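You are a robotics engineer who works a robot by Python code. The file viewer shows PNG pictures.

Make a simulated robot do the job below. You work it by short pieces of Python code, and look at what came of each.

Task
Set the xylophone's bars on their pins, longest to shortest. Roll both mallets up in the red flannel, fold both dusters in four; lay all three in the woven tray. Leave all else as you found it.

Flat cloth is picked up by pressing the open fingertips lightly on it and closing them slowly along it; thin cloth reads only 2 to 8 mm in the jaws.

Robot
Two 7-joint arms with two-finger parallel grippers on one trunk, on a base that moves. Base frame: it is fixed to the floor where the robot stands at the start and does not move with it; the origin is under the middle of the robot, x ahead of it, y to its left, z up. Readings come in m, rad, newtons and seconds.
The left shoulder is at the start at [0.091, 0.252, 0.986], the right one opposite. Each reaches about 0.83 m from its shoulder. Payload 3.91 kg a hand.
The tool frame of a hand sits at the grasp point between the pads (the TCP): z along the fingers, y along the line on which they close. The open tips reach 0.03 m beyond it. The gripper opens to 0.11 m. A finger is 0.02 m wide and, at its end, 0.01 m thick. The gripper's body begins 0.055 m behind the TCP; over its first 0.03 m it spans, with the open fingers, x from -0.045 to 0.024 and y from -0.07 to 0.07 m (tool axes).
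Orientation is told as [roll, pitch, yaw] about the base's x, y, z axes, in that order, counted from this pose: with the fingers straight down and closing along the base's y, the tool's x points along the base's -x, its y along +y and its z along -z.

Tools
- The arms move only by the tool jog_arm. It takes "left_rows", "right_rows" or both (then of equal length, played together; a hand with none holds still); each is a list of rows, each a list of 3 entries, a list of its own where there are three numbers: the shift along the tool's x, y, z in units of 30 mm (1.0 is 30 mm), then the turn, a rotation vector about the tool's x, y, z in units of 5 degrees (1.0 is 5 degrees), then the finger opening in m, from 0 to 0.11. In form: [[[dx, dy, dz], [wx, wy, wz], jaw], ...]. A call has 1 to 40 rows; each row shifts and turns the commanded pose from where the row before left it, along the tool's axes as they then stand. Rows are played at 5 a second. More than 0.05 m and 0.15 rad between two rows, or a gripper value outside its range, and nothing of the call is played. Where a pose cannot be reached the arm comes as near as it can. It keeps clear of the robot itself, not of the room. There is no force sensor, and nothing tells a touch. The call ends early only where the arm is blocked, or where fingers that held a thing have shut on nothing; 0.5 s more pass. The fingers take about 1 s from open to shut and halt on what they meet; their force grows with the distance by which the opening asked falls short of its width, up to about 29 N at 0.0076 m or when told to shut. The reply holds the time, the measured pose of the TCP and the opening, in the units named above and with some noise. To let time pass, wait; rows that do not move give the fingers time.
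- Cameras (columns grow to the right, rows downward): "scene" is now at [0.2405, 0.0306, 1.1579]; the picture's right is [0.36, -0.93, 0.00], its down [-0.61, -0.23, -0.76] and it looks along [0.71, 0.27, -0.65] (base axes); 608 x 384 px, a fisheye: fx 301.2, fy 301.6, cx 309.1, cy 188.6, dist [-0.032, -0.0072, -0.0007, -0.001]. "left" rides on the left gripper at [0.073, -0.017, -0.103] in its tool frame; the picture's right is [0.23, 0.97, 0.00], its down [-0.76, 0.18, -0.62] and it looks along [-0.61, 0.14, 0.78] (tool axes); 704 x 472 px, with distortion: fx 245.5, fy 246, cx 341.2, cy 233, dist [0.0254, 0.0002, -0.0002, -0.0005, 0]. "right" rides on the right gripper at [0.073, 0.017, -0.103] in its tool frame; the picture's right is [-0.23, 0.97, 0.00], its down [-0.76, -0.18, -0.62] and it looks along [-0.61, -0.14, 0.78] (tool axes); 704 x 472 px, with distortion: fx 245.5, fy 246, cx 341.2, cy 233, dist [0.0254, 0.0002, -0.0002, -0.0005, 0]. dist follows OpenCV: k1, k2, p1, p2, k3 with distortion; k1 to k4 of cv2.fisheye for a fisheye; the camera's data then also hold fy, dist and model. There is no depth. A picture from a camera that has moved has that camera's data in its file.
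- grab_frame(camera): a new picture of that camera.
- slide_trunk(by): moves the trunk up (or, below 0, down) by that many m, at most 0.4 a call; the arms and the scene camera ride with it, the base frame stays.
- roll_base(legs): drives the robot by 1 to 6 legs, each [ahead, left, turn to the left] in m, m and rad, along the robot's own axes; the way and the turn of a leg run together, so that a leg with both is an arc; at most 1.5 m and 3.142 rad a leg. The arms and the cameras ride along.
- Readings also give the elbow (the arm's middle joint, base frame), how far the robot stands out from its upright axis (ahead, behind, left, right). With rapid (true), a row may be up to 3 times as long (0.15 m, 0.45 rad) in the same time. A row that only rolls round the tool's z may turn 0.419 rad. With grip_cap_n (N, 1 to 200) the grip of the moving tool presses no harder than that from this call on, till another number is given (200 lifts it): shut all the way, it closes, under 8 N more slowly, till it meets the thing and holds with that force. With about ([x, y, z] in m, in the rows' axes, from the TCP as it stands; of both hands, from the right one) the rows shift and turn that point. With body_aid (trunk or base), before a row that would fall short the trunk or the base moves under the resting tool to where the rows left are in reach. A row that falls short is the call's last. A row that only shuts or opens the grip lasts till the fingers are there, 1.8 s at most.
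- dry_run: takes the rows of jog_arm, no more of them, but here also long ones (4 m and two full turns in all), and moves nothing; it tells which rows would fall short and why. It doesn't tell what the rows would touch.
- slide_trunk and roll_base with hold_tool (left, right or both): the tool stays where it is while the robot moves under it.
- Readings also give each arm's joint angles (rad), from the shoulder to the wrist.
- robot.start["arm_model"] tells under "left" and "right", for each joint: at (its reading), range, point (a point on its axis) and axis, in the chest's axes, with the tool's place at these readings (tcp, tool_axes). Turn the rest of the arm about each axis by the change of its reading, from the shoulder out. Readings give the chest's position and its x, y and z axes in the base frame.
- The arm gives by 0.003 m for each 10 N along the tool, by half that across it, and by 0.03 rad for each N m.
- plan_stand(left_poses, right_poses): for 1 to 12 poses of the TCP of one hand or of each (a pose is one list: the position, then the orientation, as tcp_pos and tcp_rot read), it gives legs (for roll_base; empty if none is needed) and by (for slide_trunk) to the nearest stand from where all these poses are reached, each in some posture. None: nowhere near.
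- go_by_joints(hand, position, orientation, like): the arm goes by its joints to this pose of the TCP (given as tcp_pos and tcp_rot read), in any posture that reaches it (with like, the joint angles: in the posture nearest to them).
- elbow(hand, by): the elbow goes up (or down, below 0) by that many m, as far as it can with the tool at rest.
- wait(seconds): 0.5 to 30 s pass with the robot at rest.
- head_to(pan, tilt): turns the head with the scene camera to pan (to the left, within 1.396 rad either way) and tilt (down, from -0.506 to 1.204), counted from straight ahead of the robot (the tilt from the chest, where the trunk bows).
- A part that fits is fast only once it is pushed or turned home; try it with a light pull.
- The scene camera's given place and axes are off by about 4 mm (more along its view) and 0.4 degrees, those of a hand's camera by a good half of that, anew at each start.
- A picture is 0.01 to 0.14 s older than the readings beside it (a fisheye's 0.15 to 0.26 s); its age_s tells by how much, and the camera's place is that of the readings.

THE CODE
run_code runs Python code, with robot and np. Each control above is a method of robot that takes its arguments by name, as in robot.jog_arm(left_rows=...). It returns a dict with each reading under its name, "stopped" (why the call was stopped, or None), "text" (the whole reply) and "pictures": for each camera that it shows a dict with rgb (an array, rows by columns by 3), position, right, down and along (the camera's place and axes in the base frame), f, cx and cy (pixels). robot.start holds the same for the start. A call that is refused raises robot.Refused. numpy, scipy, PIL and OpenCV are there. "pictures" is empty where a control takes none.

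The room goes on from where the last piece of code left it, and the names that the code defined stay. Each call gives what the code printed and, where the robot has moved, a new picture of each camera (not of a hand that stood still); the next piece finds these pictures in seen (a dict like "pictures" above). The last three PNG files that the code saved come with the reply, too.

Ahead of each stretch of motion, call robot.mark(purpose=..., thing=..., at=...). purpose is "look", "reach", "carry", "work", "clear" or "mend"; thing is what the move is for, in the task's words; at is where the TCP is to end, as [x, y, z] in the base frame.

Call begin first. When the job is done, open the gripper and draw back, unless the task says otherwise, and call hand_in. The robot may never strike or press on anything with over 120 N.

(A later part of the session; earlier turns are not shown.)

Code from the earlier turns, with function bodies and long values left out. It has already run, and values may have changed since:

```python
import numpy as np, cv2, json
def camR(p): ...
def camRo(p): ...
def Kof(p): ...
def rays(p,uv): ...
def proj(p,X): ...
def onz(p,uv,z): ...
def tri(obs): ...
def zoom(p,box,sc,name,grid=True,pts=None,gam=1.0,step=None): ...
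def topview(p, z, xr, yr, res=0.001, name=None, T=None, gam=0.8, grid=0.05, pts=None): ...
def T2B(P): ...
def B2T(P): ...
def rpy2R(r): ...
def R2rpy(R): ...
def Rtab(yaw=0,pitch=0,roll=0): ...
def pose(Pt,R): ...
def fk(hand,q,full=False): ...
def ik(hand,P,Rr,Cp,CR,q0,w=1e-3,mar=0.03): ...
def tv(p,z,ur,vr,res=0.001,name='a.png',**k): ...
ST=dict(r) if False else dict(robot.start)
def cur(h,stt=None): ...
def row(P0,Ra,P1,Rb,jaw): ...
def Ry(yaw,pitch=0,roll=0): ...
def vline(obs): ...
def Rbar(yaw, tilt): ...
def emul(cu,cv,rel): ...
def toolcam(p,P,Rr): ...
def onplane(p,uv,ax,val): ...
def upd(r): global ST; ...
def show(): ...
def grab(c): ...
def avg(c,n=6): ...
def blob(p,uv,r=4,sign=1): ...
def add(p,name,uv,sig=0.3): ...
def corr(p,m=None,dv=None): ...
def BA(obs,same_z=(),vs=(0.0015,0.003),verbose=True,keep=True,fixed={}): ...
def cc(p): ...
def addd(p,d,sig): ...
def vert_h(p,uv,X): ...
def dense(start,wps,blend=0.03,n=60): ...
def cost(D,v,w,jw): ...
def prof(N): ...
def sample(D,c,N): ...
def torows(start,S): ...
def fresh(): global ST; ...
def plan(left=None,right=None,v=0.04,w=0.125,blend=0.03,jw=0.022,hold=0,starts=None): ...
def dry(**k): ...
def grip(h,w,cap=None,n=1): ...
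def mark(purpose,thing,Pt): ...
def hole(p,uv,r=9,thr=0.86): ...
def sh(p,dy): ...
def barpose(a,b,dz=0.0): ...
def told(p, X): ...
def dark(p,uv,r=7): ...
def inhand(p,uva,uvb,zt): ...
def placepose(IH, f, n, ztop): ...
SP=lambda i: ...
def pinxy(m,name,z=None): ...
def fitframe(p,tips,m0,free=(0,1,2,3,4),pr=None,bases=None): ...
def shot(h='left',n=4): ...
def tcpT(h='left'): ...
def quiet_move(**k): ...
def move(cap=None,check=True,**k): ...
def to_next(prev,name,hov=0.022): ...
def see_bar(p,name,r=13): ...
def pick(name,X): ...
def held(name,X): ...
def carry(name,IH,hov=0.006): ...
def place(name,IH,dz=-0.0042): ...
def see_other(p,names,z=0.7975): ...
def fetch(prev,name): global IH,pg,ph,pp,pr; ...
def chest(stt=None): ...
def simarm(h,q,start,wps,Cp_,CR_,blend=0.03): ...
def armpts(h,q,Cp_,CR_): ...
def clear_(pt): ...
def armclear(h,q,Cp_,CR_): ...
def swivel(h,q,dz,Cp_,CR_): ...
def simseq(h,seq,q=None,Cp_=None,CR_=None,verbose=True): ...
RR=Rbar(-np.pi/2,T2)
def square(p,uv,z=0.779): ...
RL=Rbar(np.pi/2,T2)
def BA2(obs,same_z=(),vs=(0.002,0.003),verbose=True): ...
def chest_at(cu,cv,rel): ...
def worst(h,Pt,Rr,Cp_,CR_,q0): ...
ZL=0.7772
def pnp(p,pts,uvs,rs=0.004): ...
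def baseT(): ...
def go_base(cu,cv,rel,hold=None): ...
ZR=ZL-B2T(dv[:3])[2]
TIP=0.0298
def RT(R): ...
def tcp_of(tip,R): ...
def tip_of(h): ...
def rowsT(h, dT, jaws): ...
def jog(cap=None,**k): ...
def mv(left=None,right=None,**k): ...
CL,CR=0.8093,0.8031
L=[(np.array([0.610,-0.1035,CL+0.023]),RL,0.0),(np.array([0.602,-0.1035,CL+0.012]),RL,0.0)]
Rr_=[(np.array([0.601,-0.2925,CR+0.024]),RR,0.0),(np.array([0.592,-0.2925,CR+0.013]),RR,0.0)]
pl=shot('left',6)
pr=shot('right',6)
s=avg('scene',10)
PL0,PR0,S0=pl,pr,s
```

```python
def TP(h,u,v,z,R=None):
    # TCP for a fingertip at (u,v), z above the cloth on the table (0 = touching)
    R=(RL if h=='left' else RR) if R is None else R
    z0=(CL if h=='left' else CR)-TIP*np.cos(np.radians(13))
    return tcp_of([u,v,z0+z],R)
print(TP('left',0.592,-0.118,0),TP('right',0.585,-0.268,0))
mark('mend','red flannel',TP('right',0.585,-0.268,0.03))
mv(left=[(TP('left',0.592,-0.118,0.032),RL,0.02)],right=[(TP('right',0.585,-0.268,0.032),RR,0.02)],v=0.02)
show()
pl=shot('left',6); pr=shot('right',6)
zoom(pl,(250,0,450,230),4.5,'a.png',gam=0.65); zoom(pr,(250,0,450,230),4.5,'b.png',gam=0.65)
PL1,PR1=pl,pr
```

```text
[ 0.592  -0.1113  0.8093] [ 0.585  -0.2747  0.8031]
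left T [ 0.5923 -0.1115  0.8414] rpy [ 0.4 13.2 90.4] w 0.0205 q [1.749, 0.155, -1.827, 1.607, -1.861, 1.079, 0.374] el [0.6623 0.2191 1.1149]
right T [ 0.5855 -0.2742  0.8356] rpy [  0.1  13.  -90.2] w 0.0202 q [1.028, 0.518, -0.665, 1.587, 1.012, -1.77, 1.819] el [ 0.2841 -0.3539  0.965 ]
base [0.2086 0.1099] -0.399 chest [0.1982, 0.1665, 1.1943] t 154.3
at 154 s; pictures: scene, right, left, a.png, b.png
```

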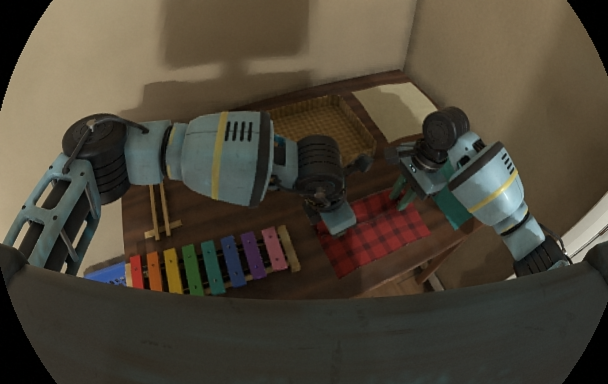

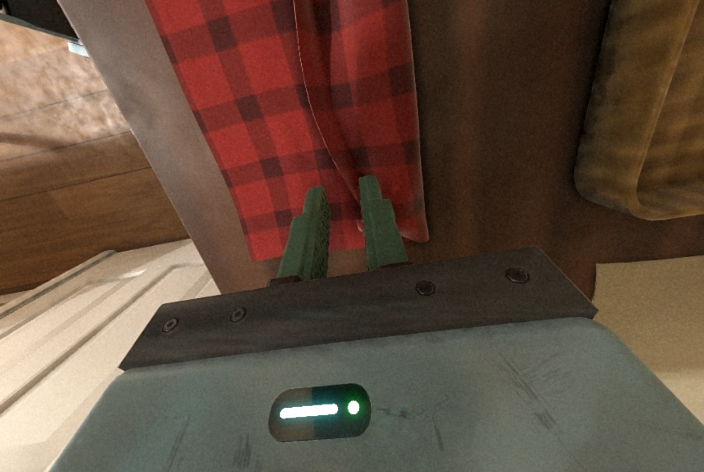

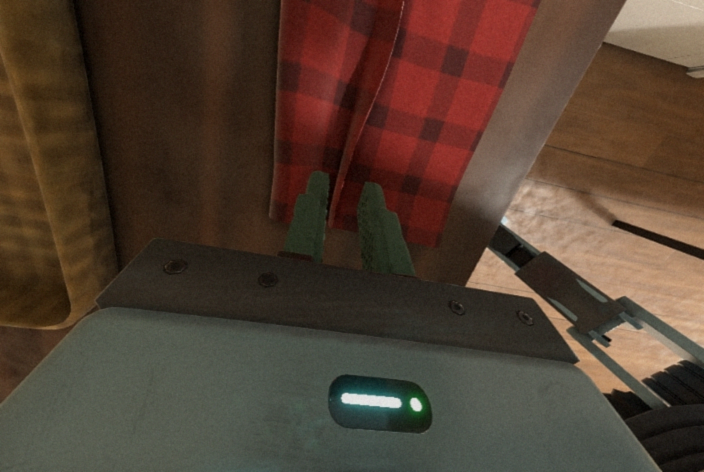

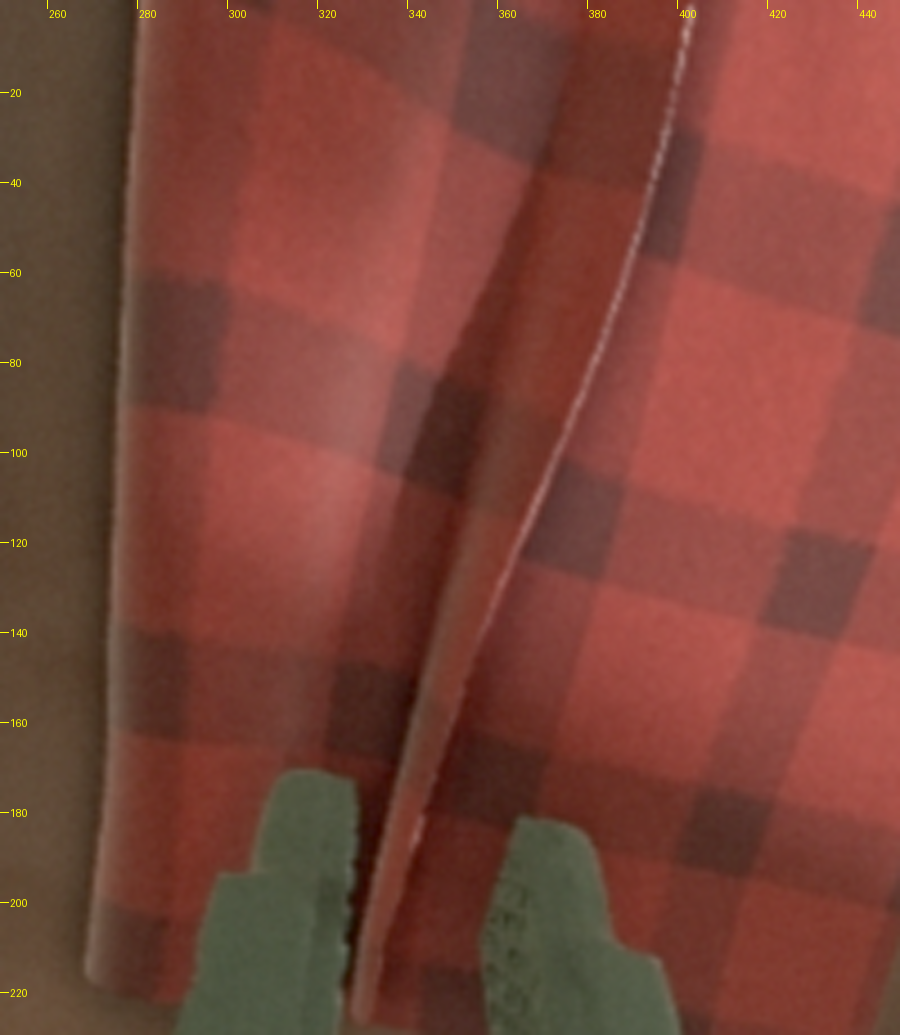

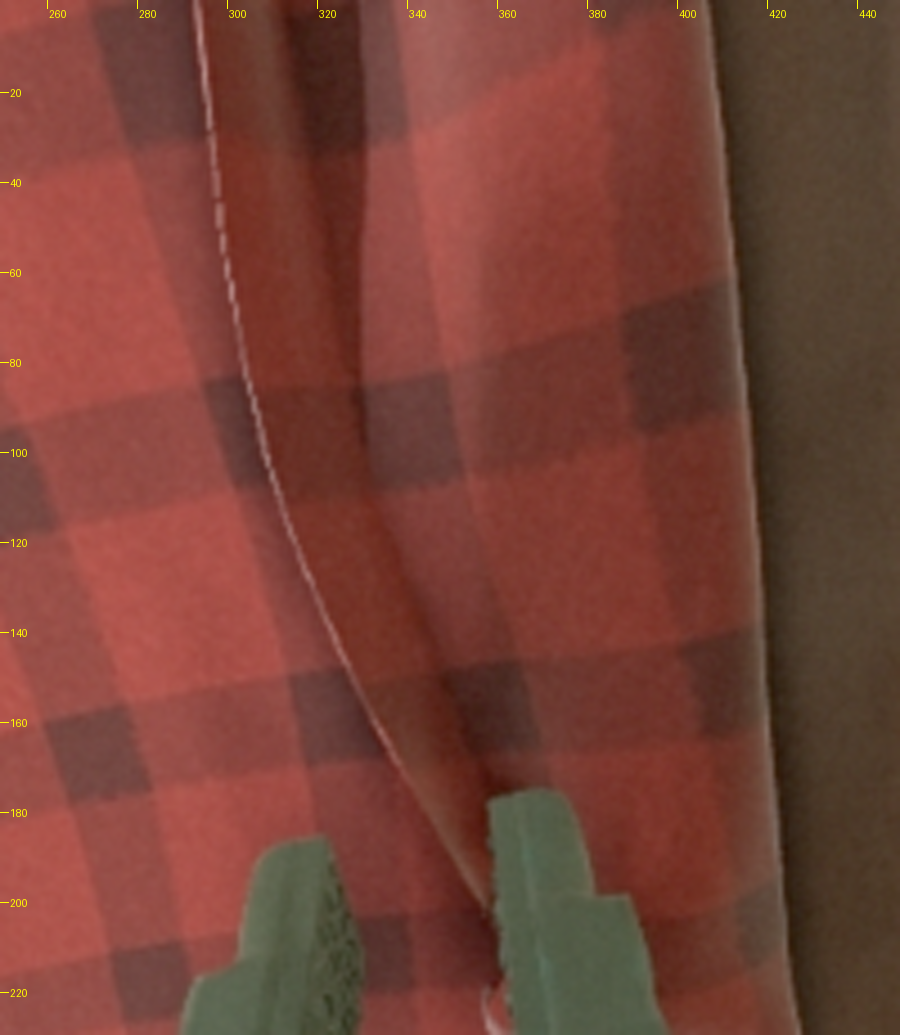

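```python
def curvez(p0,c0,p1,c1,vs,zs):
    out=[]
    for v in vs:
        d=[]
        for z in zs:
            us=[]
            for p,c in((p0,c0),(p1,c1)):
                X=B2T(onz(corr(p),np.array(c,float),z)); o=np.argsort(X[:,1]); us.append(np.interp(v,X[o,1],X[o,0]))
            d.append((abs(us[0]-us[1]),z,np.mean(us)))
        out.append((v,)+min(d)[1:])
    return np.round(out,4)
Z=lambda pts,x0,y0,s:[(x0+x/s-0.5,y0+y/s-0.5) for x,y in pts]
l0=Z([(645,0),(600,210),(545,370),(490,550),(455,690),(425,830)],200,0,4.5)
l1=Z([(692,0),(640,230),(570,430),(500,590),(455,720),(415,850),(375,1000)],250,0,4.5)
print(curvez(PL0,l0,PL1,l1,[-0.11,-0.12,-0.14,-0.17,-0.19],np.arange(0.77,0.82,0.0005)))
r0=Z([(138,0),(150,170),(180,320),(235,490),(290,610),(345,725)],320,0,4.5)
r1=Z([(197,0),(222,230),(265,460),(320,610),(400,765),(485,905)],250,0,4.5)
print(curvez(PR0,r0,PR1,r1,[-0.21,-0.23,-0.25,-0.265,-0.28],np.arange(0.76,0.82,0.0005)))
print(tip_of('left'),tip_of('right'))
```

```text
[[-0.11    0.792   0.5911]
 [-0.12    0.7915  0.5906]
 [-0.14    0.79    0.5888]
 [-0.17    0.79    0.5842]
 [-0.19    0.7865  0.5813]]
[[-0.21    0.7785  0.5743]
 [-0.23    0.78    0.5762]
 [-0.25    0.778   0.5807]
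 [-0.265   0.7785  0.5853]
 [-0.28    0.777   0.5902]]
[ 0.5921 -0.1183  0.8124] [ 0.5856 -0.2675  0.8066]
at 154 s; pictures: none, as the robot has not moved
```

```python
mark('mend','red flannel',TP('right',0.585,-0.268,0.0015))
mv(left=[(TP('left',0.589,-0.118,0.004),RL,0.017)],right=[(TP('right',0.585,-0.268,0.0012),RR,0.017)],v=0.015)
show()
pl=shot('left',3); pr=shot('right',3)
zoom(pl,(270,100,420,240),5,'a.png',gam=0.65); zoom(pr,(270,100,420,240),5,'b.png',gam=0.65)
```

```text
left T [ 0.5897 -0.1114  0.8133] rpy [ 0.4 13.3 90.4] w 0.0176 q [1.7, 0.14, -1.854, 1.566, -1.904, 1.042, 0.37] el [0.6572 0.2164 1.099 ]
right T [ 0.5852 -0.2741  0.8051] rpy [  0.1  13.  -90.1] w 0.0173 q [0.997, 0.508, -0.681, 1.531, 0.979, -1.705, 1.777] el [ 0.2798 -0.3483  0.957 ]
base [0.2086 0.1099] -0.399 chest [0.1981, 0.1667, 1.1943] t 155.7
at 156 s; pictures: scene, right, left, a.png, b.png
```

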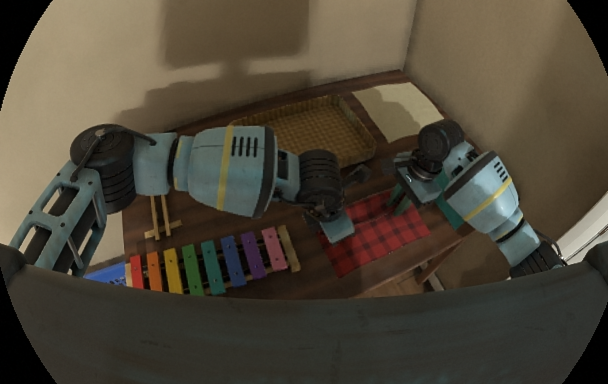

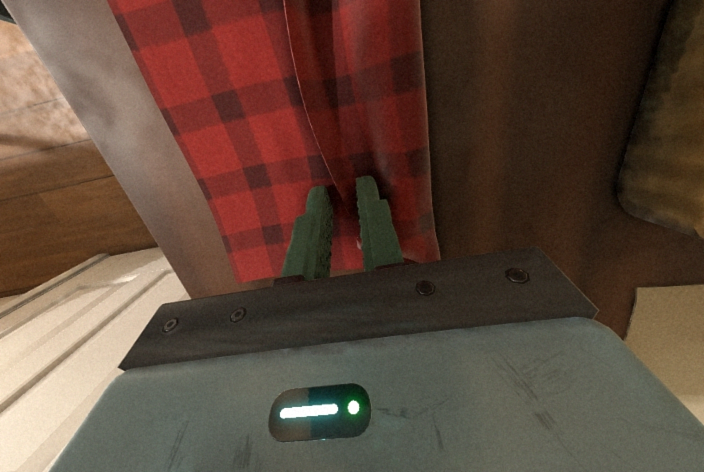

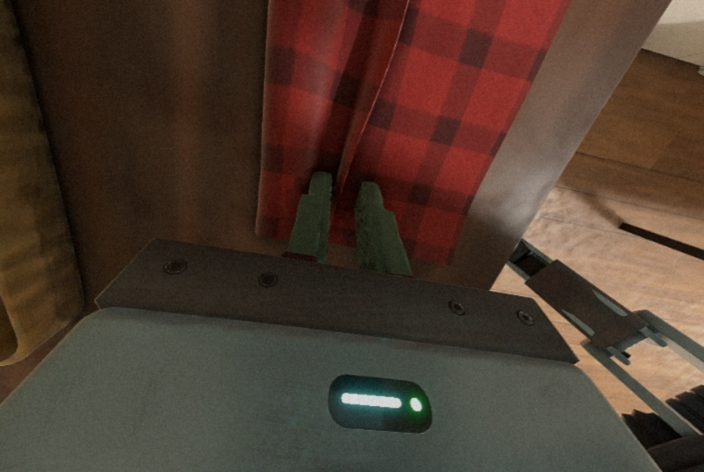

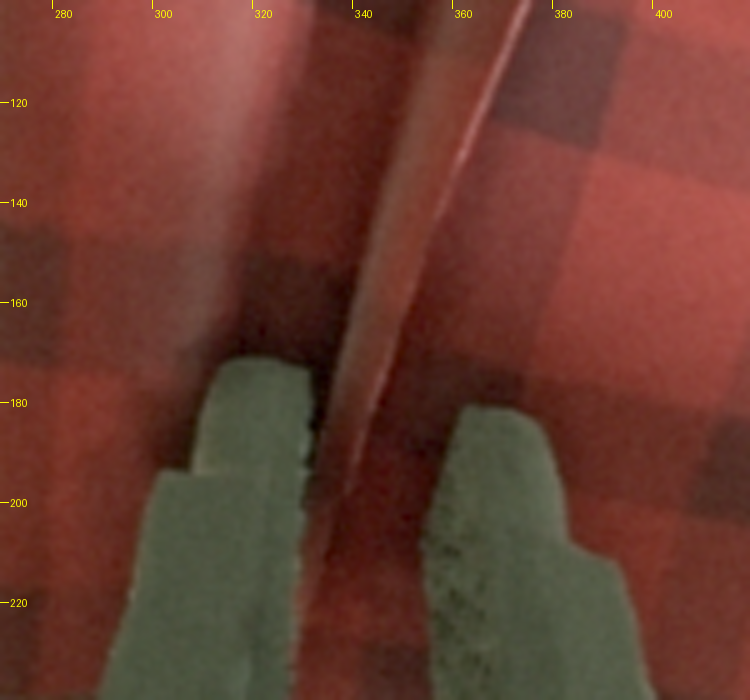

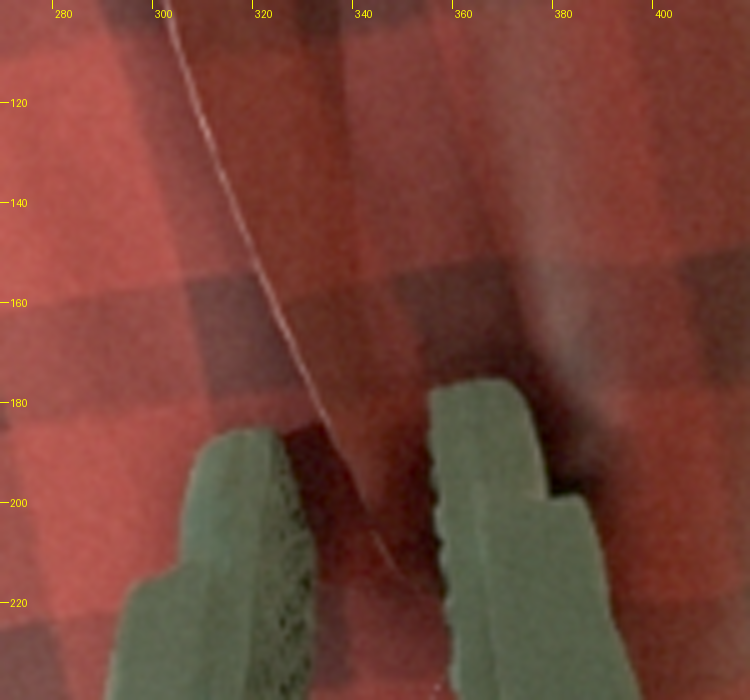

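```python
js=[0.012,0.006,0.0,0.0]
r=jog(left=rowsT('left',[0,0,0],js),right=rowsT('right',[0,0,0],js),cap=20)
print(ST['left_gripper_width'],ST['right_gripper_width'])
arc=[(0.591,0.025),(0.61,0.05),(0.635,0.056)]
mark('mend','red flannel',TP('right',0.63,-0.268,0.056))
mv(left=[(TP('left',u,-0.118,z),RL,0) for u,z in arc],right=[(TP('right',u-0.005,-0.268,z),RR,0) for u,z in arc],v=0.016,blend=0.012)
show()
pl=shot('left',3); pr=shot('right',3)
zoom(pl,(220,0,520,260),3,'a.png',gam=0.65); zoom(pr,(180,0,480,260),3,'b.png',gam=0.65)
s=avg('scene',3); zoom(s,(280,150,450,295),6,'c.png',gam=0.8)
```

```text
0.0016 0.0016
left T [ 0.6355 -0.1115  0.8652] rpy [ 0.4 13.3 90.4] w 0.0016 q [1.794, 0.188, -1.792, 1.534, -1.763, 1.091, 0.236] el [0.6694 0.2284 1.1309]
right T [ 0.631  -0.274   0.8595] rpy [  0.   13.1 -90.2] w 0.0016 q [1.159, 0.421, -0.675, 1.415, 0.997, -1.803, 1.777] el [ 0.3291 -0.3406  0.983 ]
base [0.2086 0.1099] -0.399 chest [0.1984, 0.1665, 1.194] t 159.7
at 160 s; pictures: scene, right, left, a.png, b.png, c.png
```

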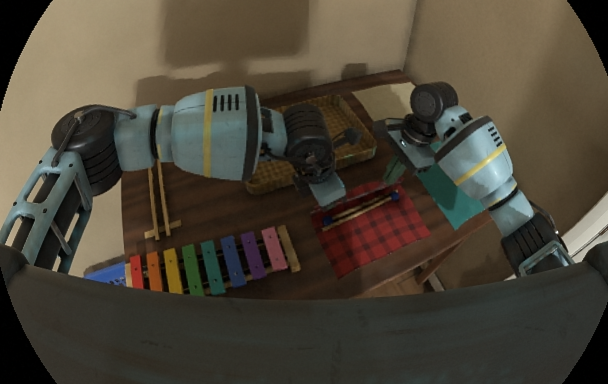

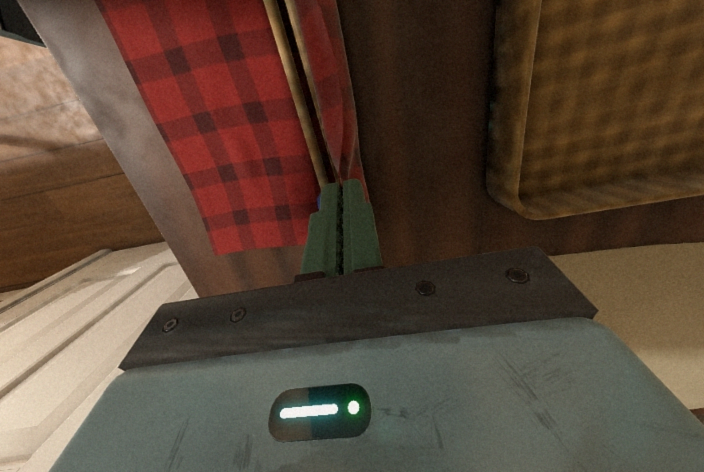

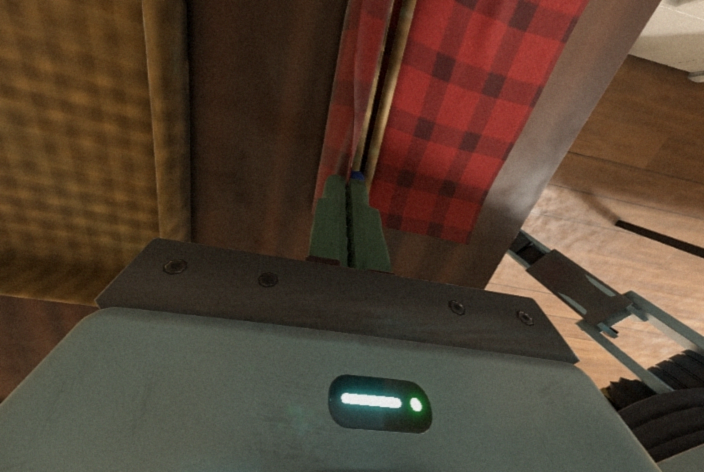

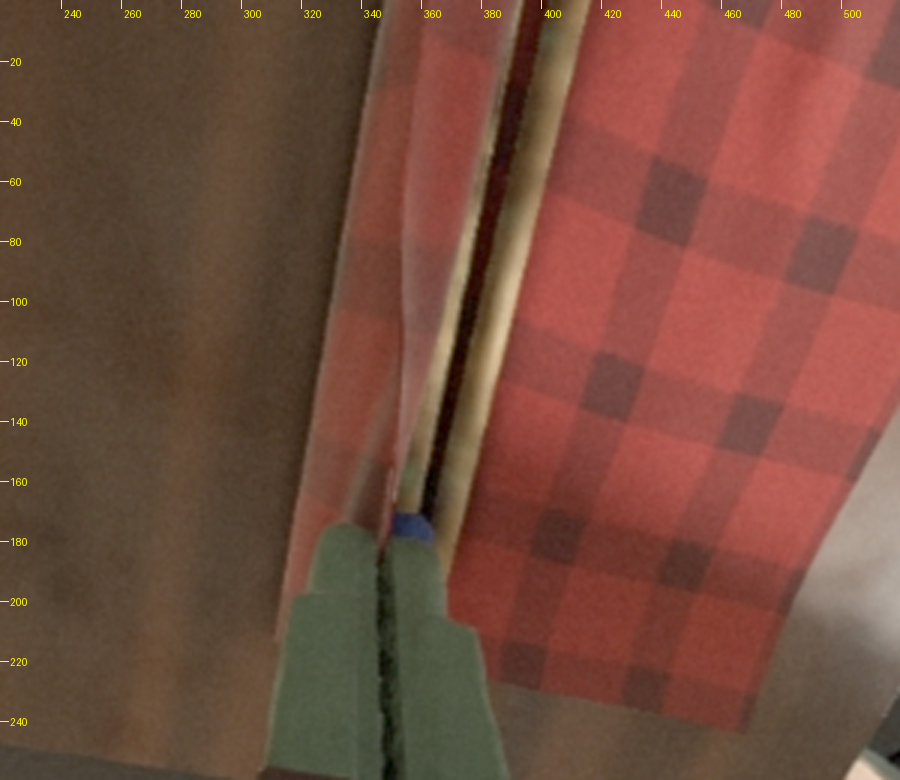

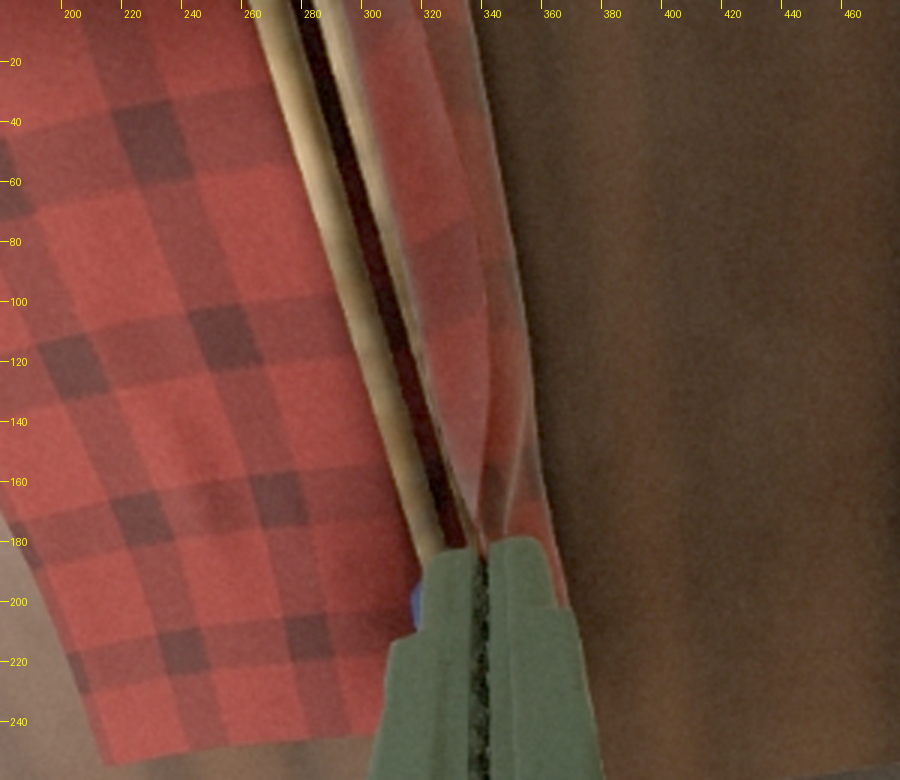

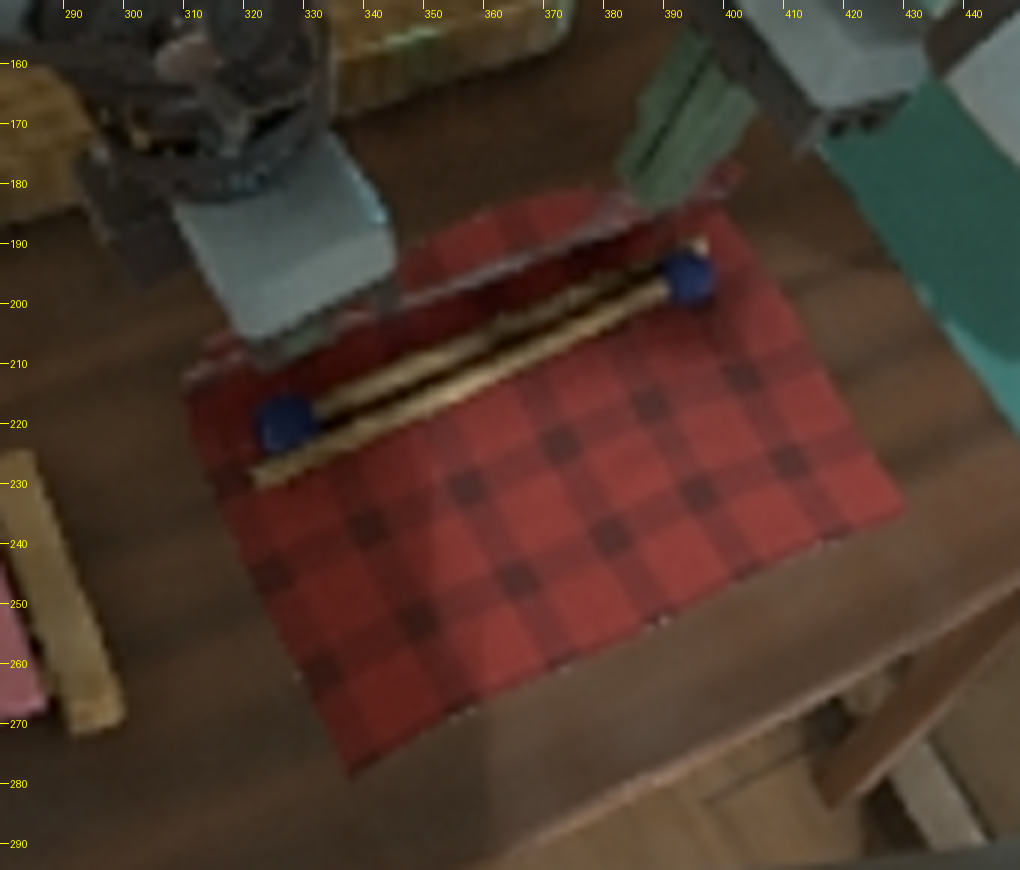

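```python
arc=[(0.672,0.052),(0.705,0.030),(0.706,0.014),(0.703,0.005)]
mark('mend','red flannel',TP('right',0.697,-0.270,0.005))
mv(left=[(TP('left',u,-0.1165,z),RL,0) for u,z in arc],right=[(TP('right',u-0.006,-0.2695,z),RR,0) for u,z in arc],v=0.016,blend=0.008)
show()
pl=shot('left',3); pr=shot('right',3)
zoom(pl,(240,0,560,280),3,'a.png',gam=0.65); zoom(pr,(140,0,460,280),3,'b.png',gam=0.65)
s=avg('scene',3); zoom(s,(280,150,450,295),6,'c.png',gam=0.8)
```

```text
left T [ 0.7033 -0.1101  0.8143] rpy [ 0.3 13.2 90.4] w 0.0016 q [1.696, 0.161, -1.784, 1.229, -1.709, 1.026, -0.051] el [0.66   0.2219 1.0988]
right T [ 0.6975 -0.2753  0.8084] rpy [ -0.1  12.9 -90. ] w 0.0016 q [1.293, 0.223, -0.731, 0.915, 0.909, -1.611, 1.569] el [ 0.3899 -0.2962  1.005 ]
base [0.2086 0.1099] -0.399 chest [0.1984, 0.1667, 1.194] t 161.8
at 162 s; pictures: scene, right, left, a.png, b.png, c.png
```

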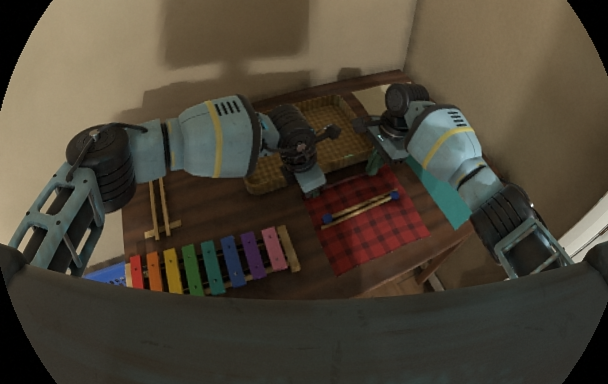

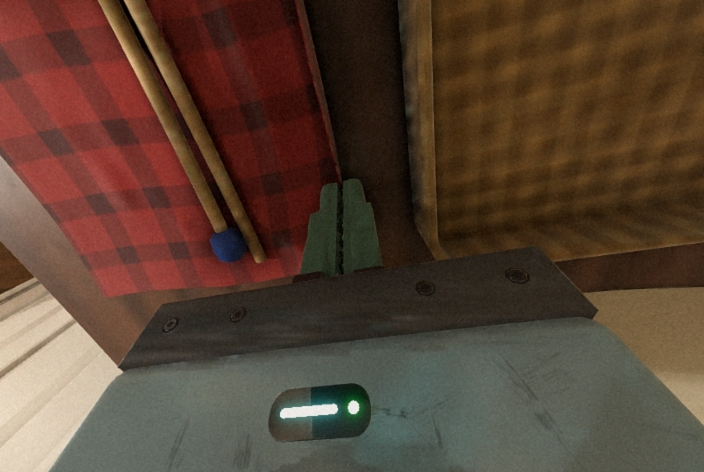

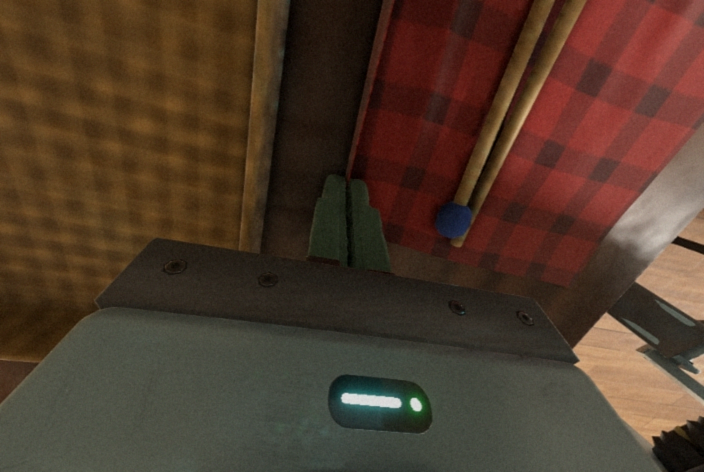

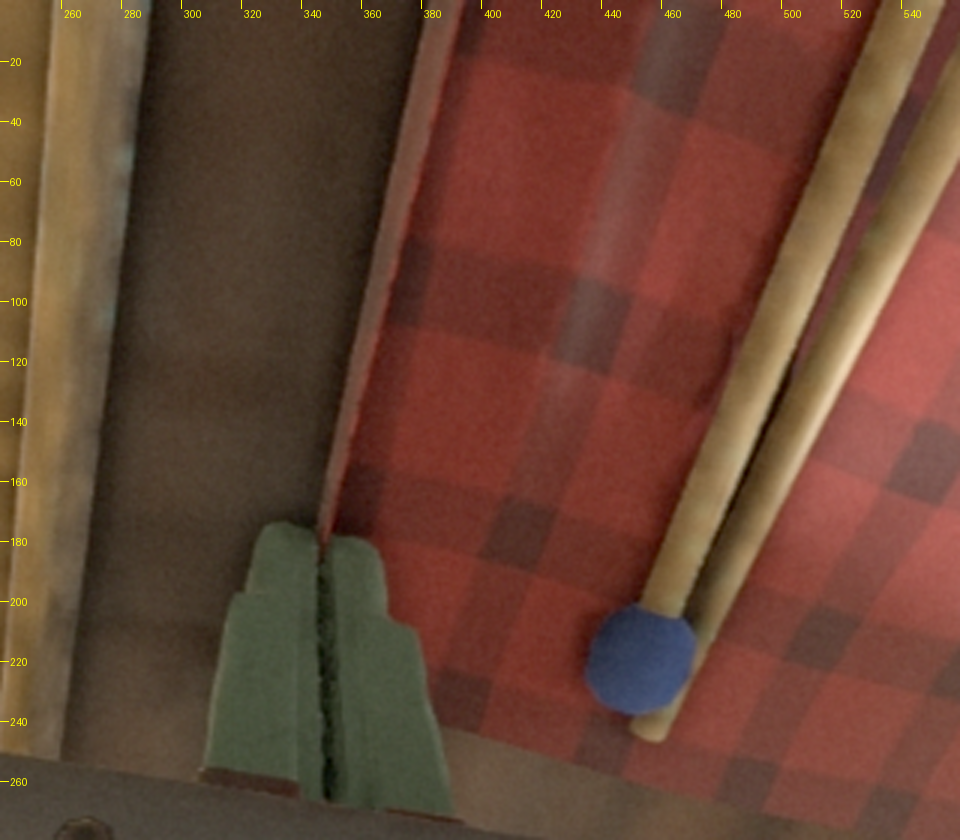

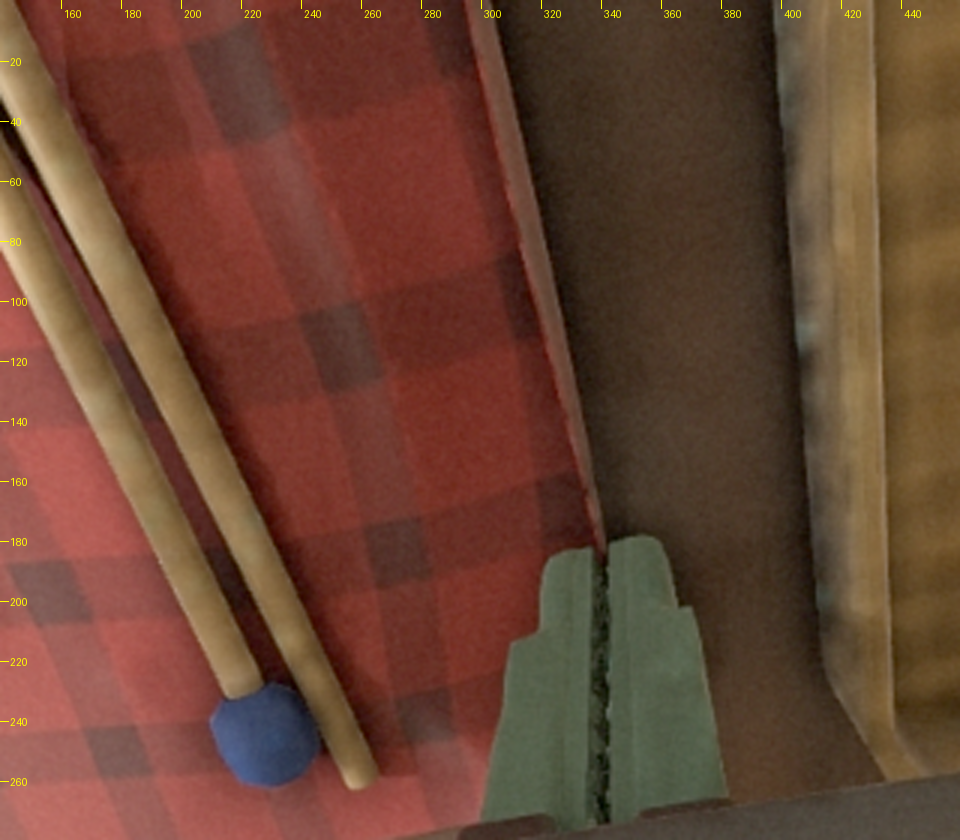

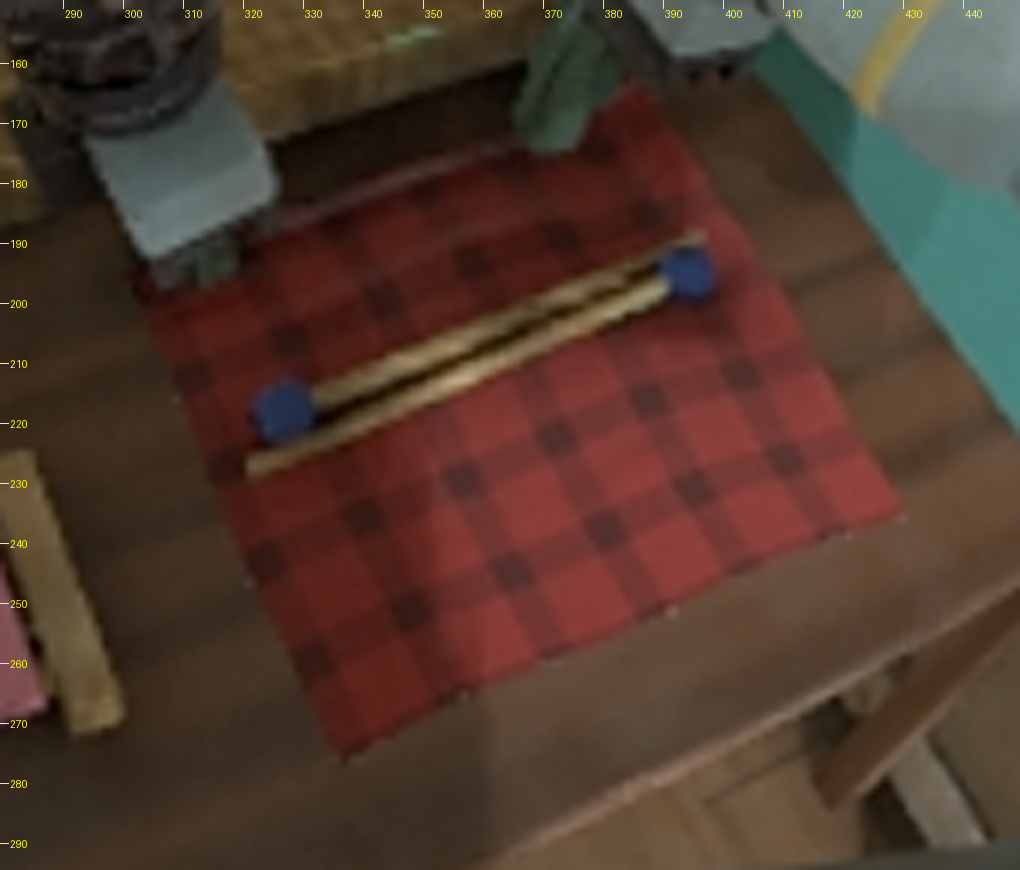

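```python
b1=B2T(onz(corr(pl),[(453.3,218.3)],ZL+0.0115))[0]; b2=B2T(onz(corr(pr),[(227.8,244.3)],ZR+0.0115))[0]
t2=B2T(onz(corr(pl),[(456,243)],ZL+0.0055))[0]; t1=B2T(onz(corr(pr),[(260,258)],ZR+0.0055))[0]
print('ball1',b1,'tail2',t2,'ball2',b2,'tail1',t1)
mark('mend','mallets',TP('right',0.62,-0.266,0.034))
mv(left=[(TP('left',0.703,-0.1165,0.005),RL,0.013)],right=[(TP('right',0.697,-0.2695,0.005),RR,0.013)],jw=0.007,hold=1)
mv(left=[(TP('left',0.703,-0.1165,0.032),RL,0.016),(TP('left',b1[0]-0.004,-0.118,0.034),RL,0.046)],right=[(TP('right',0.697,-0.2695,0.032),RR,0.016),(TP('right',b2[0]+0.005,-0.266,0.034),RR,0.046)],v=0.025,blend=0.01)
show()
pl=shot('left',3); pr=shot('right',3)
_=tv(corr(pl),ZL+0.005,(0.56,0.74),(-0.22,-0.05),0.0002,'a.png',gam=0.7)
_=tv(corr(pr),ZR+0.005,(0.56,0.74),(-0.34,-0.17),0.0002,'b.png',gam=0.7)
```

```text
ball1 [ 0.6306 -0.1153  0.7887] tail2 [ 0.6169 -0.0966  0.7827] ball2 [ 0.6143 -0.2864  0.7822] tail1 [ 0.6284 -0.3039  0.7762]
left T [ 0.6271 -0.1112  0.8433] rpy [ 0.1 13.3 90.3] w 0.047 q [1.759, 0.173, -1.822, 1.525, -1.803, 1.059, 0.26] el [0.6648 0.2245 1.1201]
right T [ 0.6197 -0.273   0.8376] rpy [ -0.2  13.2 -90.3] w 0.047 q [1.11, 0.442, -0.689, 1.433, 0.993, -1.759, 1.775] el [ 0.316  -0.3417  0.9751]
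base [0.2086 0.1099] -0.399 chest [0.1981, 0.1666, 1.1947] t 165.6
at 166 s; pictures: scene, right, left, a.png, b.png
```

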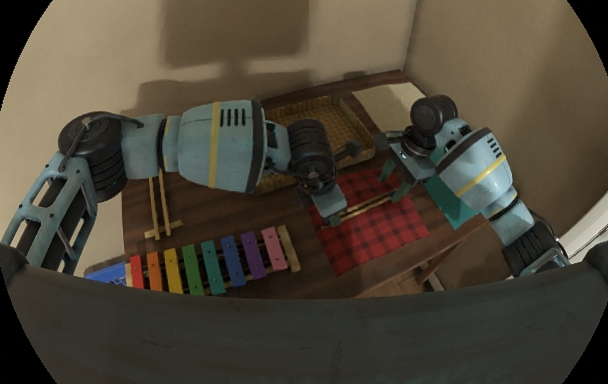

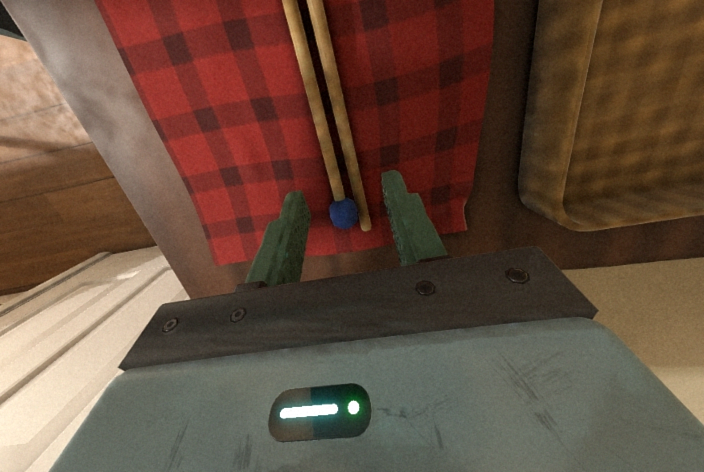

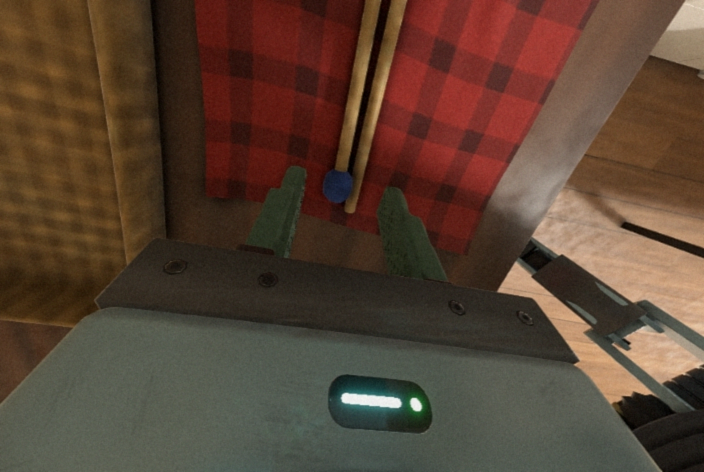

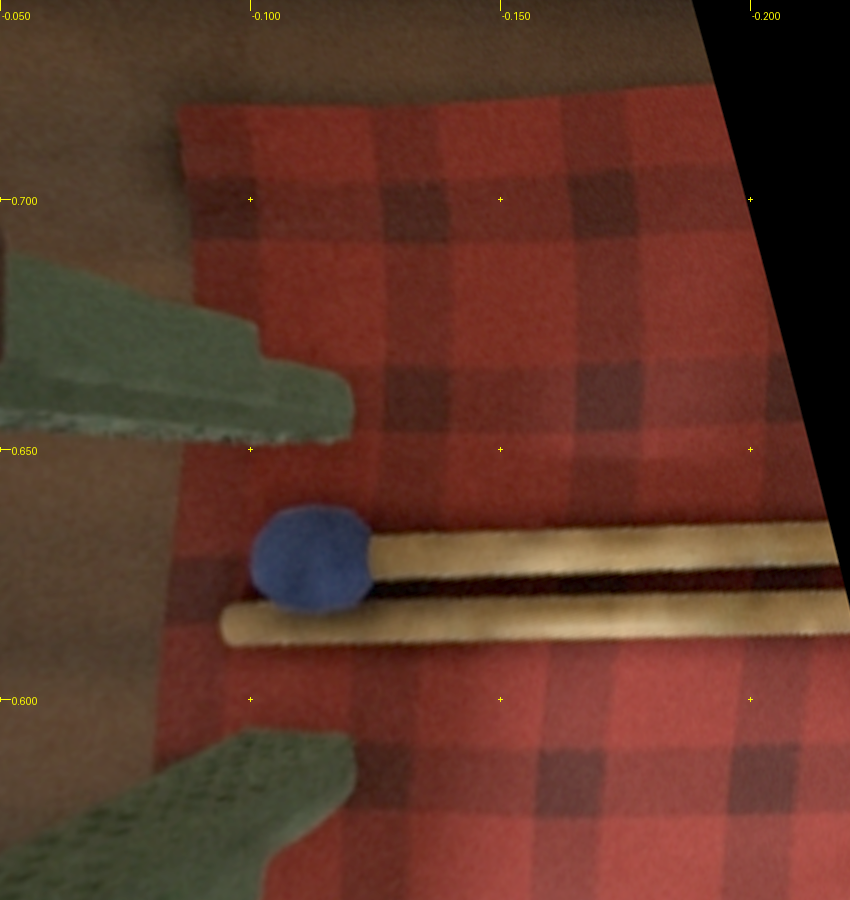

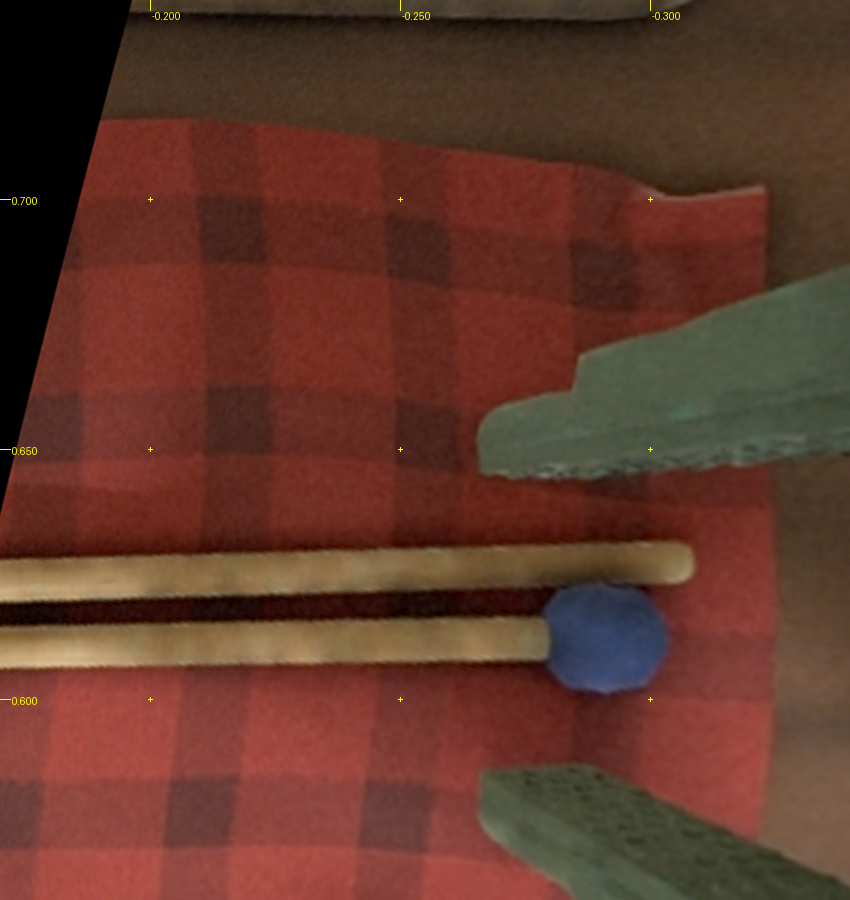

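```python
mark('mend','mallets',TP('right',0.656,-0.266,0.0025))
mv(left=[(TP('left',0.627,-0.118,0.0025),RL,0.046),(TP('left',0.6605,-0.118,0.0025),RL,0.036)],right=[(TP('right',0.621,-0.266,0.0025),RR,0.046),(TP('right',0.655,-0.266,0.0025),RR,0.036)],v=0.009,blend=0.004)
show()
pl=shot('left',3); pr=shot('right',3)
_=tv(corr(pl),ZL+0.005,(0.58,0.74),(-0.20,-0.05),0.0002,'a.png',gam=0.7)
_=tv(corr(pr),ZR+0.005,(0.58,0.74),(-0.34,-0.19),0.0002,'b.png',gam=0.7)
```

```text
left T [ 0.6606 -0.1116  0.8117] rpy [ 0.1 13.2 90.2] w 0.0349 q [1.7, 0.161, -1.824, 1.367, -1.78, 1.014, 0.112] el [0.6603 0.2228 1.1001]
right T [ 0.6552 -0.2728  0.8058] rpy [  0.   13.2 -90.2] w 0.0349 q [1.168, 0.34, -0.721, 1.19, 0.939, -1.662, 1.67] el [ 0.346  -0.3195  0.9789]
base [0.2086 0.1099] -0.399 chest [0.1981, 0.1666, 1.1947] t 168.2
at 168 s; pictures: scene, right, left, a.png, b.png
```

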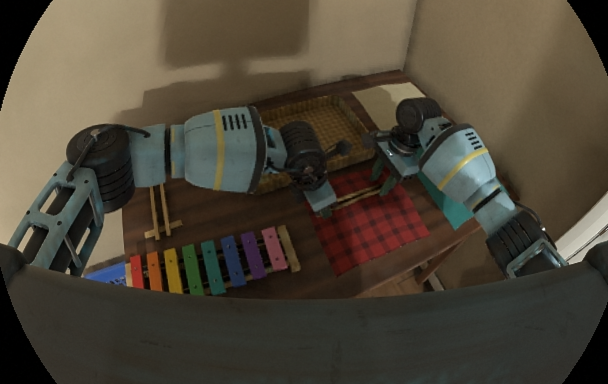

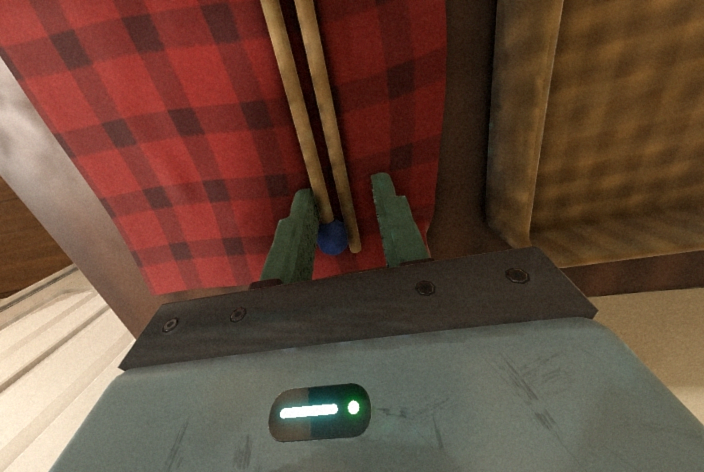

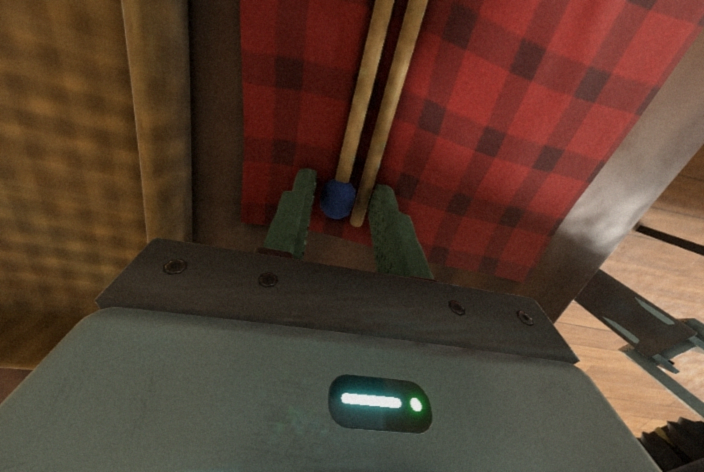

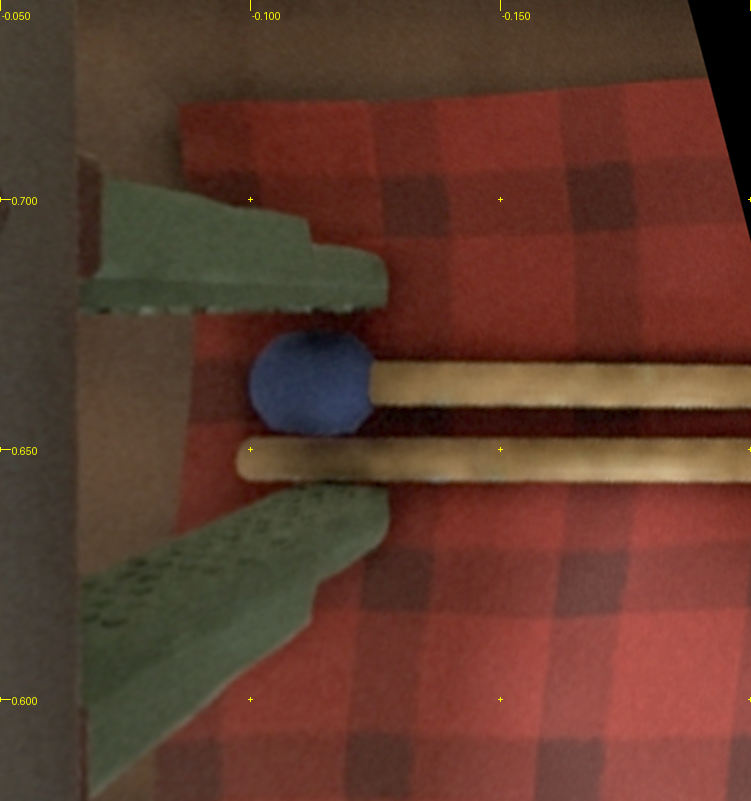

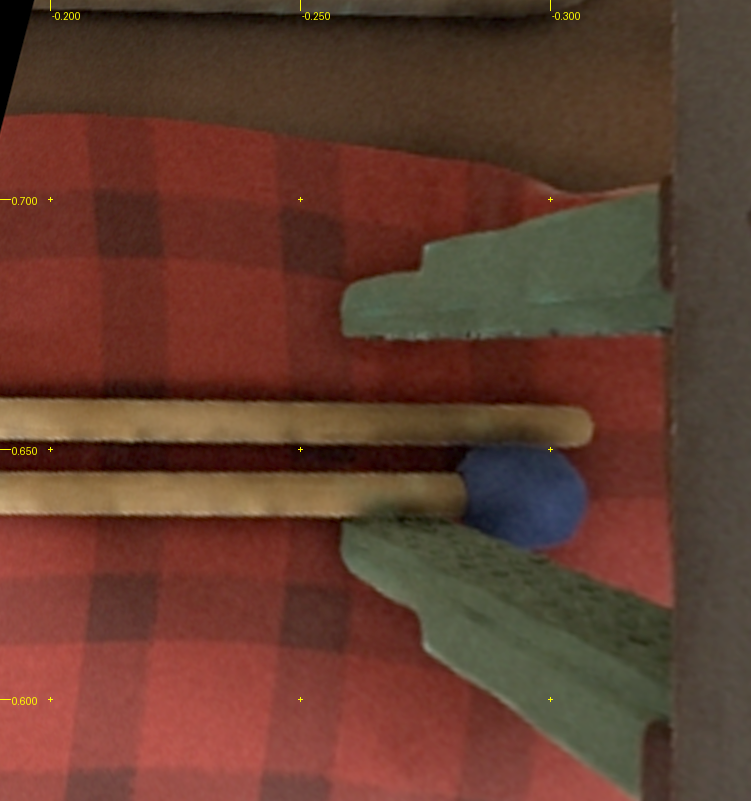

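```python
mark('reach','red flannel',TP('right',0.702,-0.268,0))
mv(left=[(TP('left',0.659,-0.118,0.028),RL,0.038),(TP('left',0.7115,-0.118,0.026),RL,0.021),(TP('left',0.7115,-0.118,-0.0015),RL,0.021)],
   right=[(TP('right',0.653,-0.266,0.028),RR,0.038),(TP('right',0.702,-0.268,0.026),RR,0.021),(TP('right',0.702,-0.268,-0.0015),RR,0.021)],v=0.016,blend=0.008,jw=0.01)
show()
pl=shot('left',3); pr=shot('right',3)
zoom(pl,(270,100,450,260),5,'a.png',gam=0.65); zoom(pr,(250,100,430,260),5,'b.png',gam=0.65)
```

```text
left T [ 0.712  -0.1113  0.8093] rpy [ 0.1 13.2 90.3] w 0.0208 q [1.681, 0.147, -1.778, 1.173, -1.698, 1.019, -0.098] el [0.6566 0.2175 1.0948]
right T [ 0.7022 -0.2743  0.8029] rpy [ -0.2  13.  -90.1] w 0.0221 q [1.306, 0.197, -0.735, 0.848, 0.902, -1.587, 1.545] el [ 0.3966 -0.2891  1.01  ]
base [0.2086 0.1099] -0.399 chest [0.1976, 0.1669, 1.1949] t 170.4
at 170 s; pictures: scene, right, left, a.png, b.png
```

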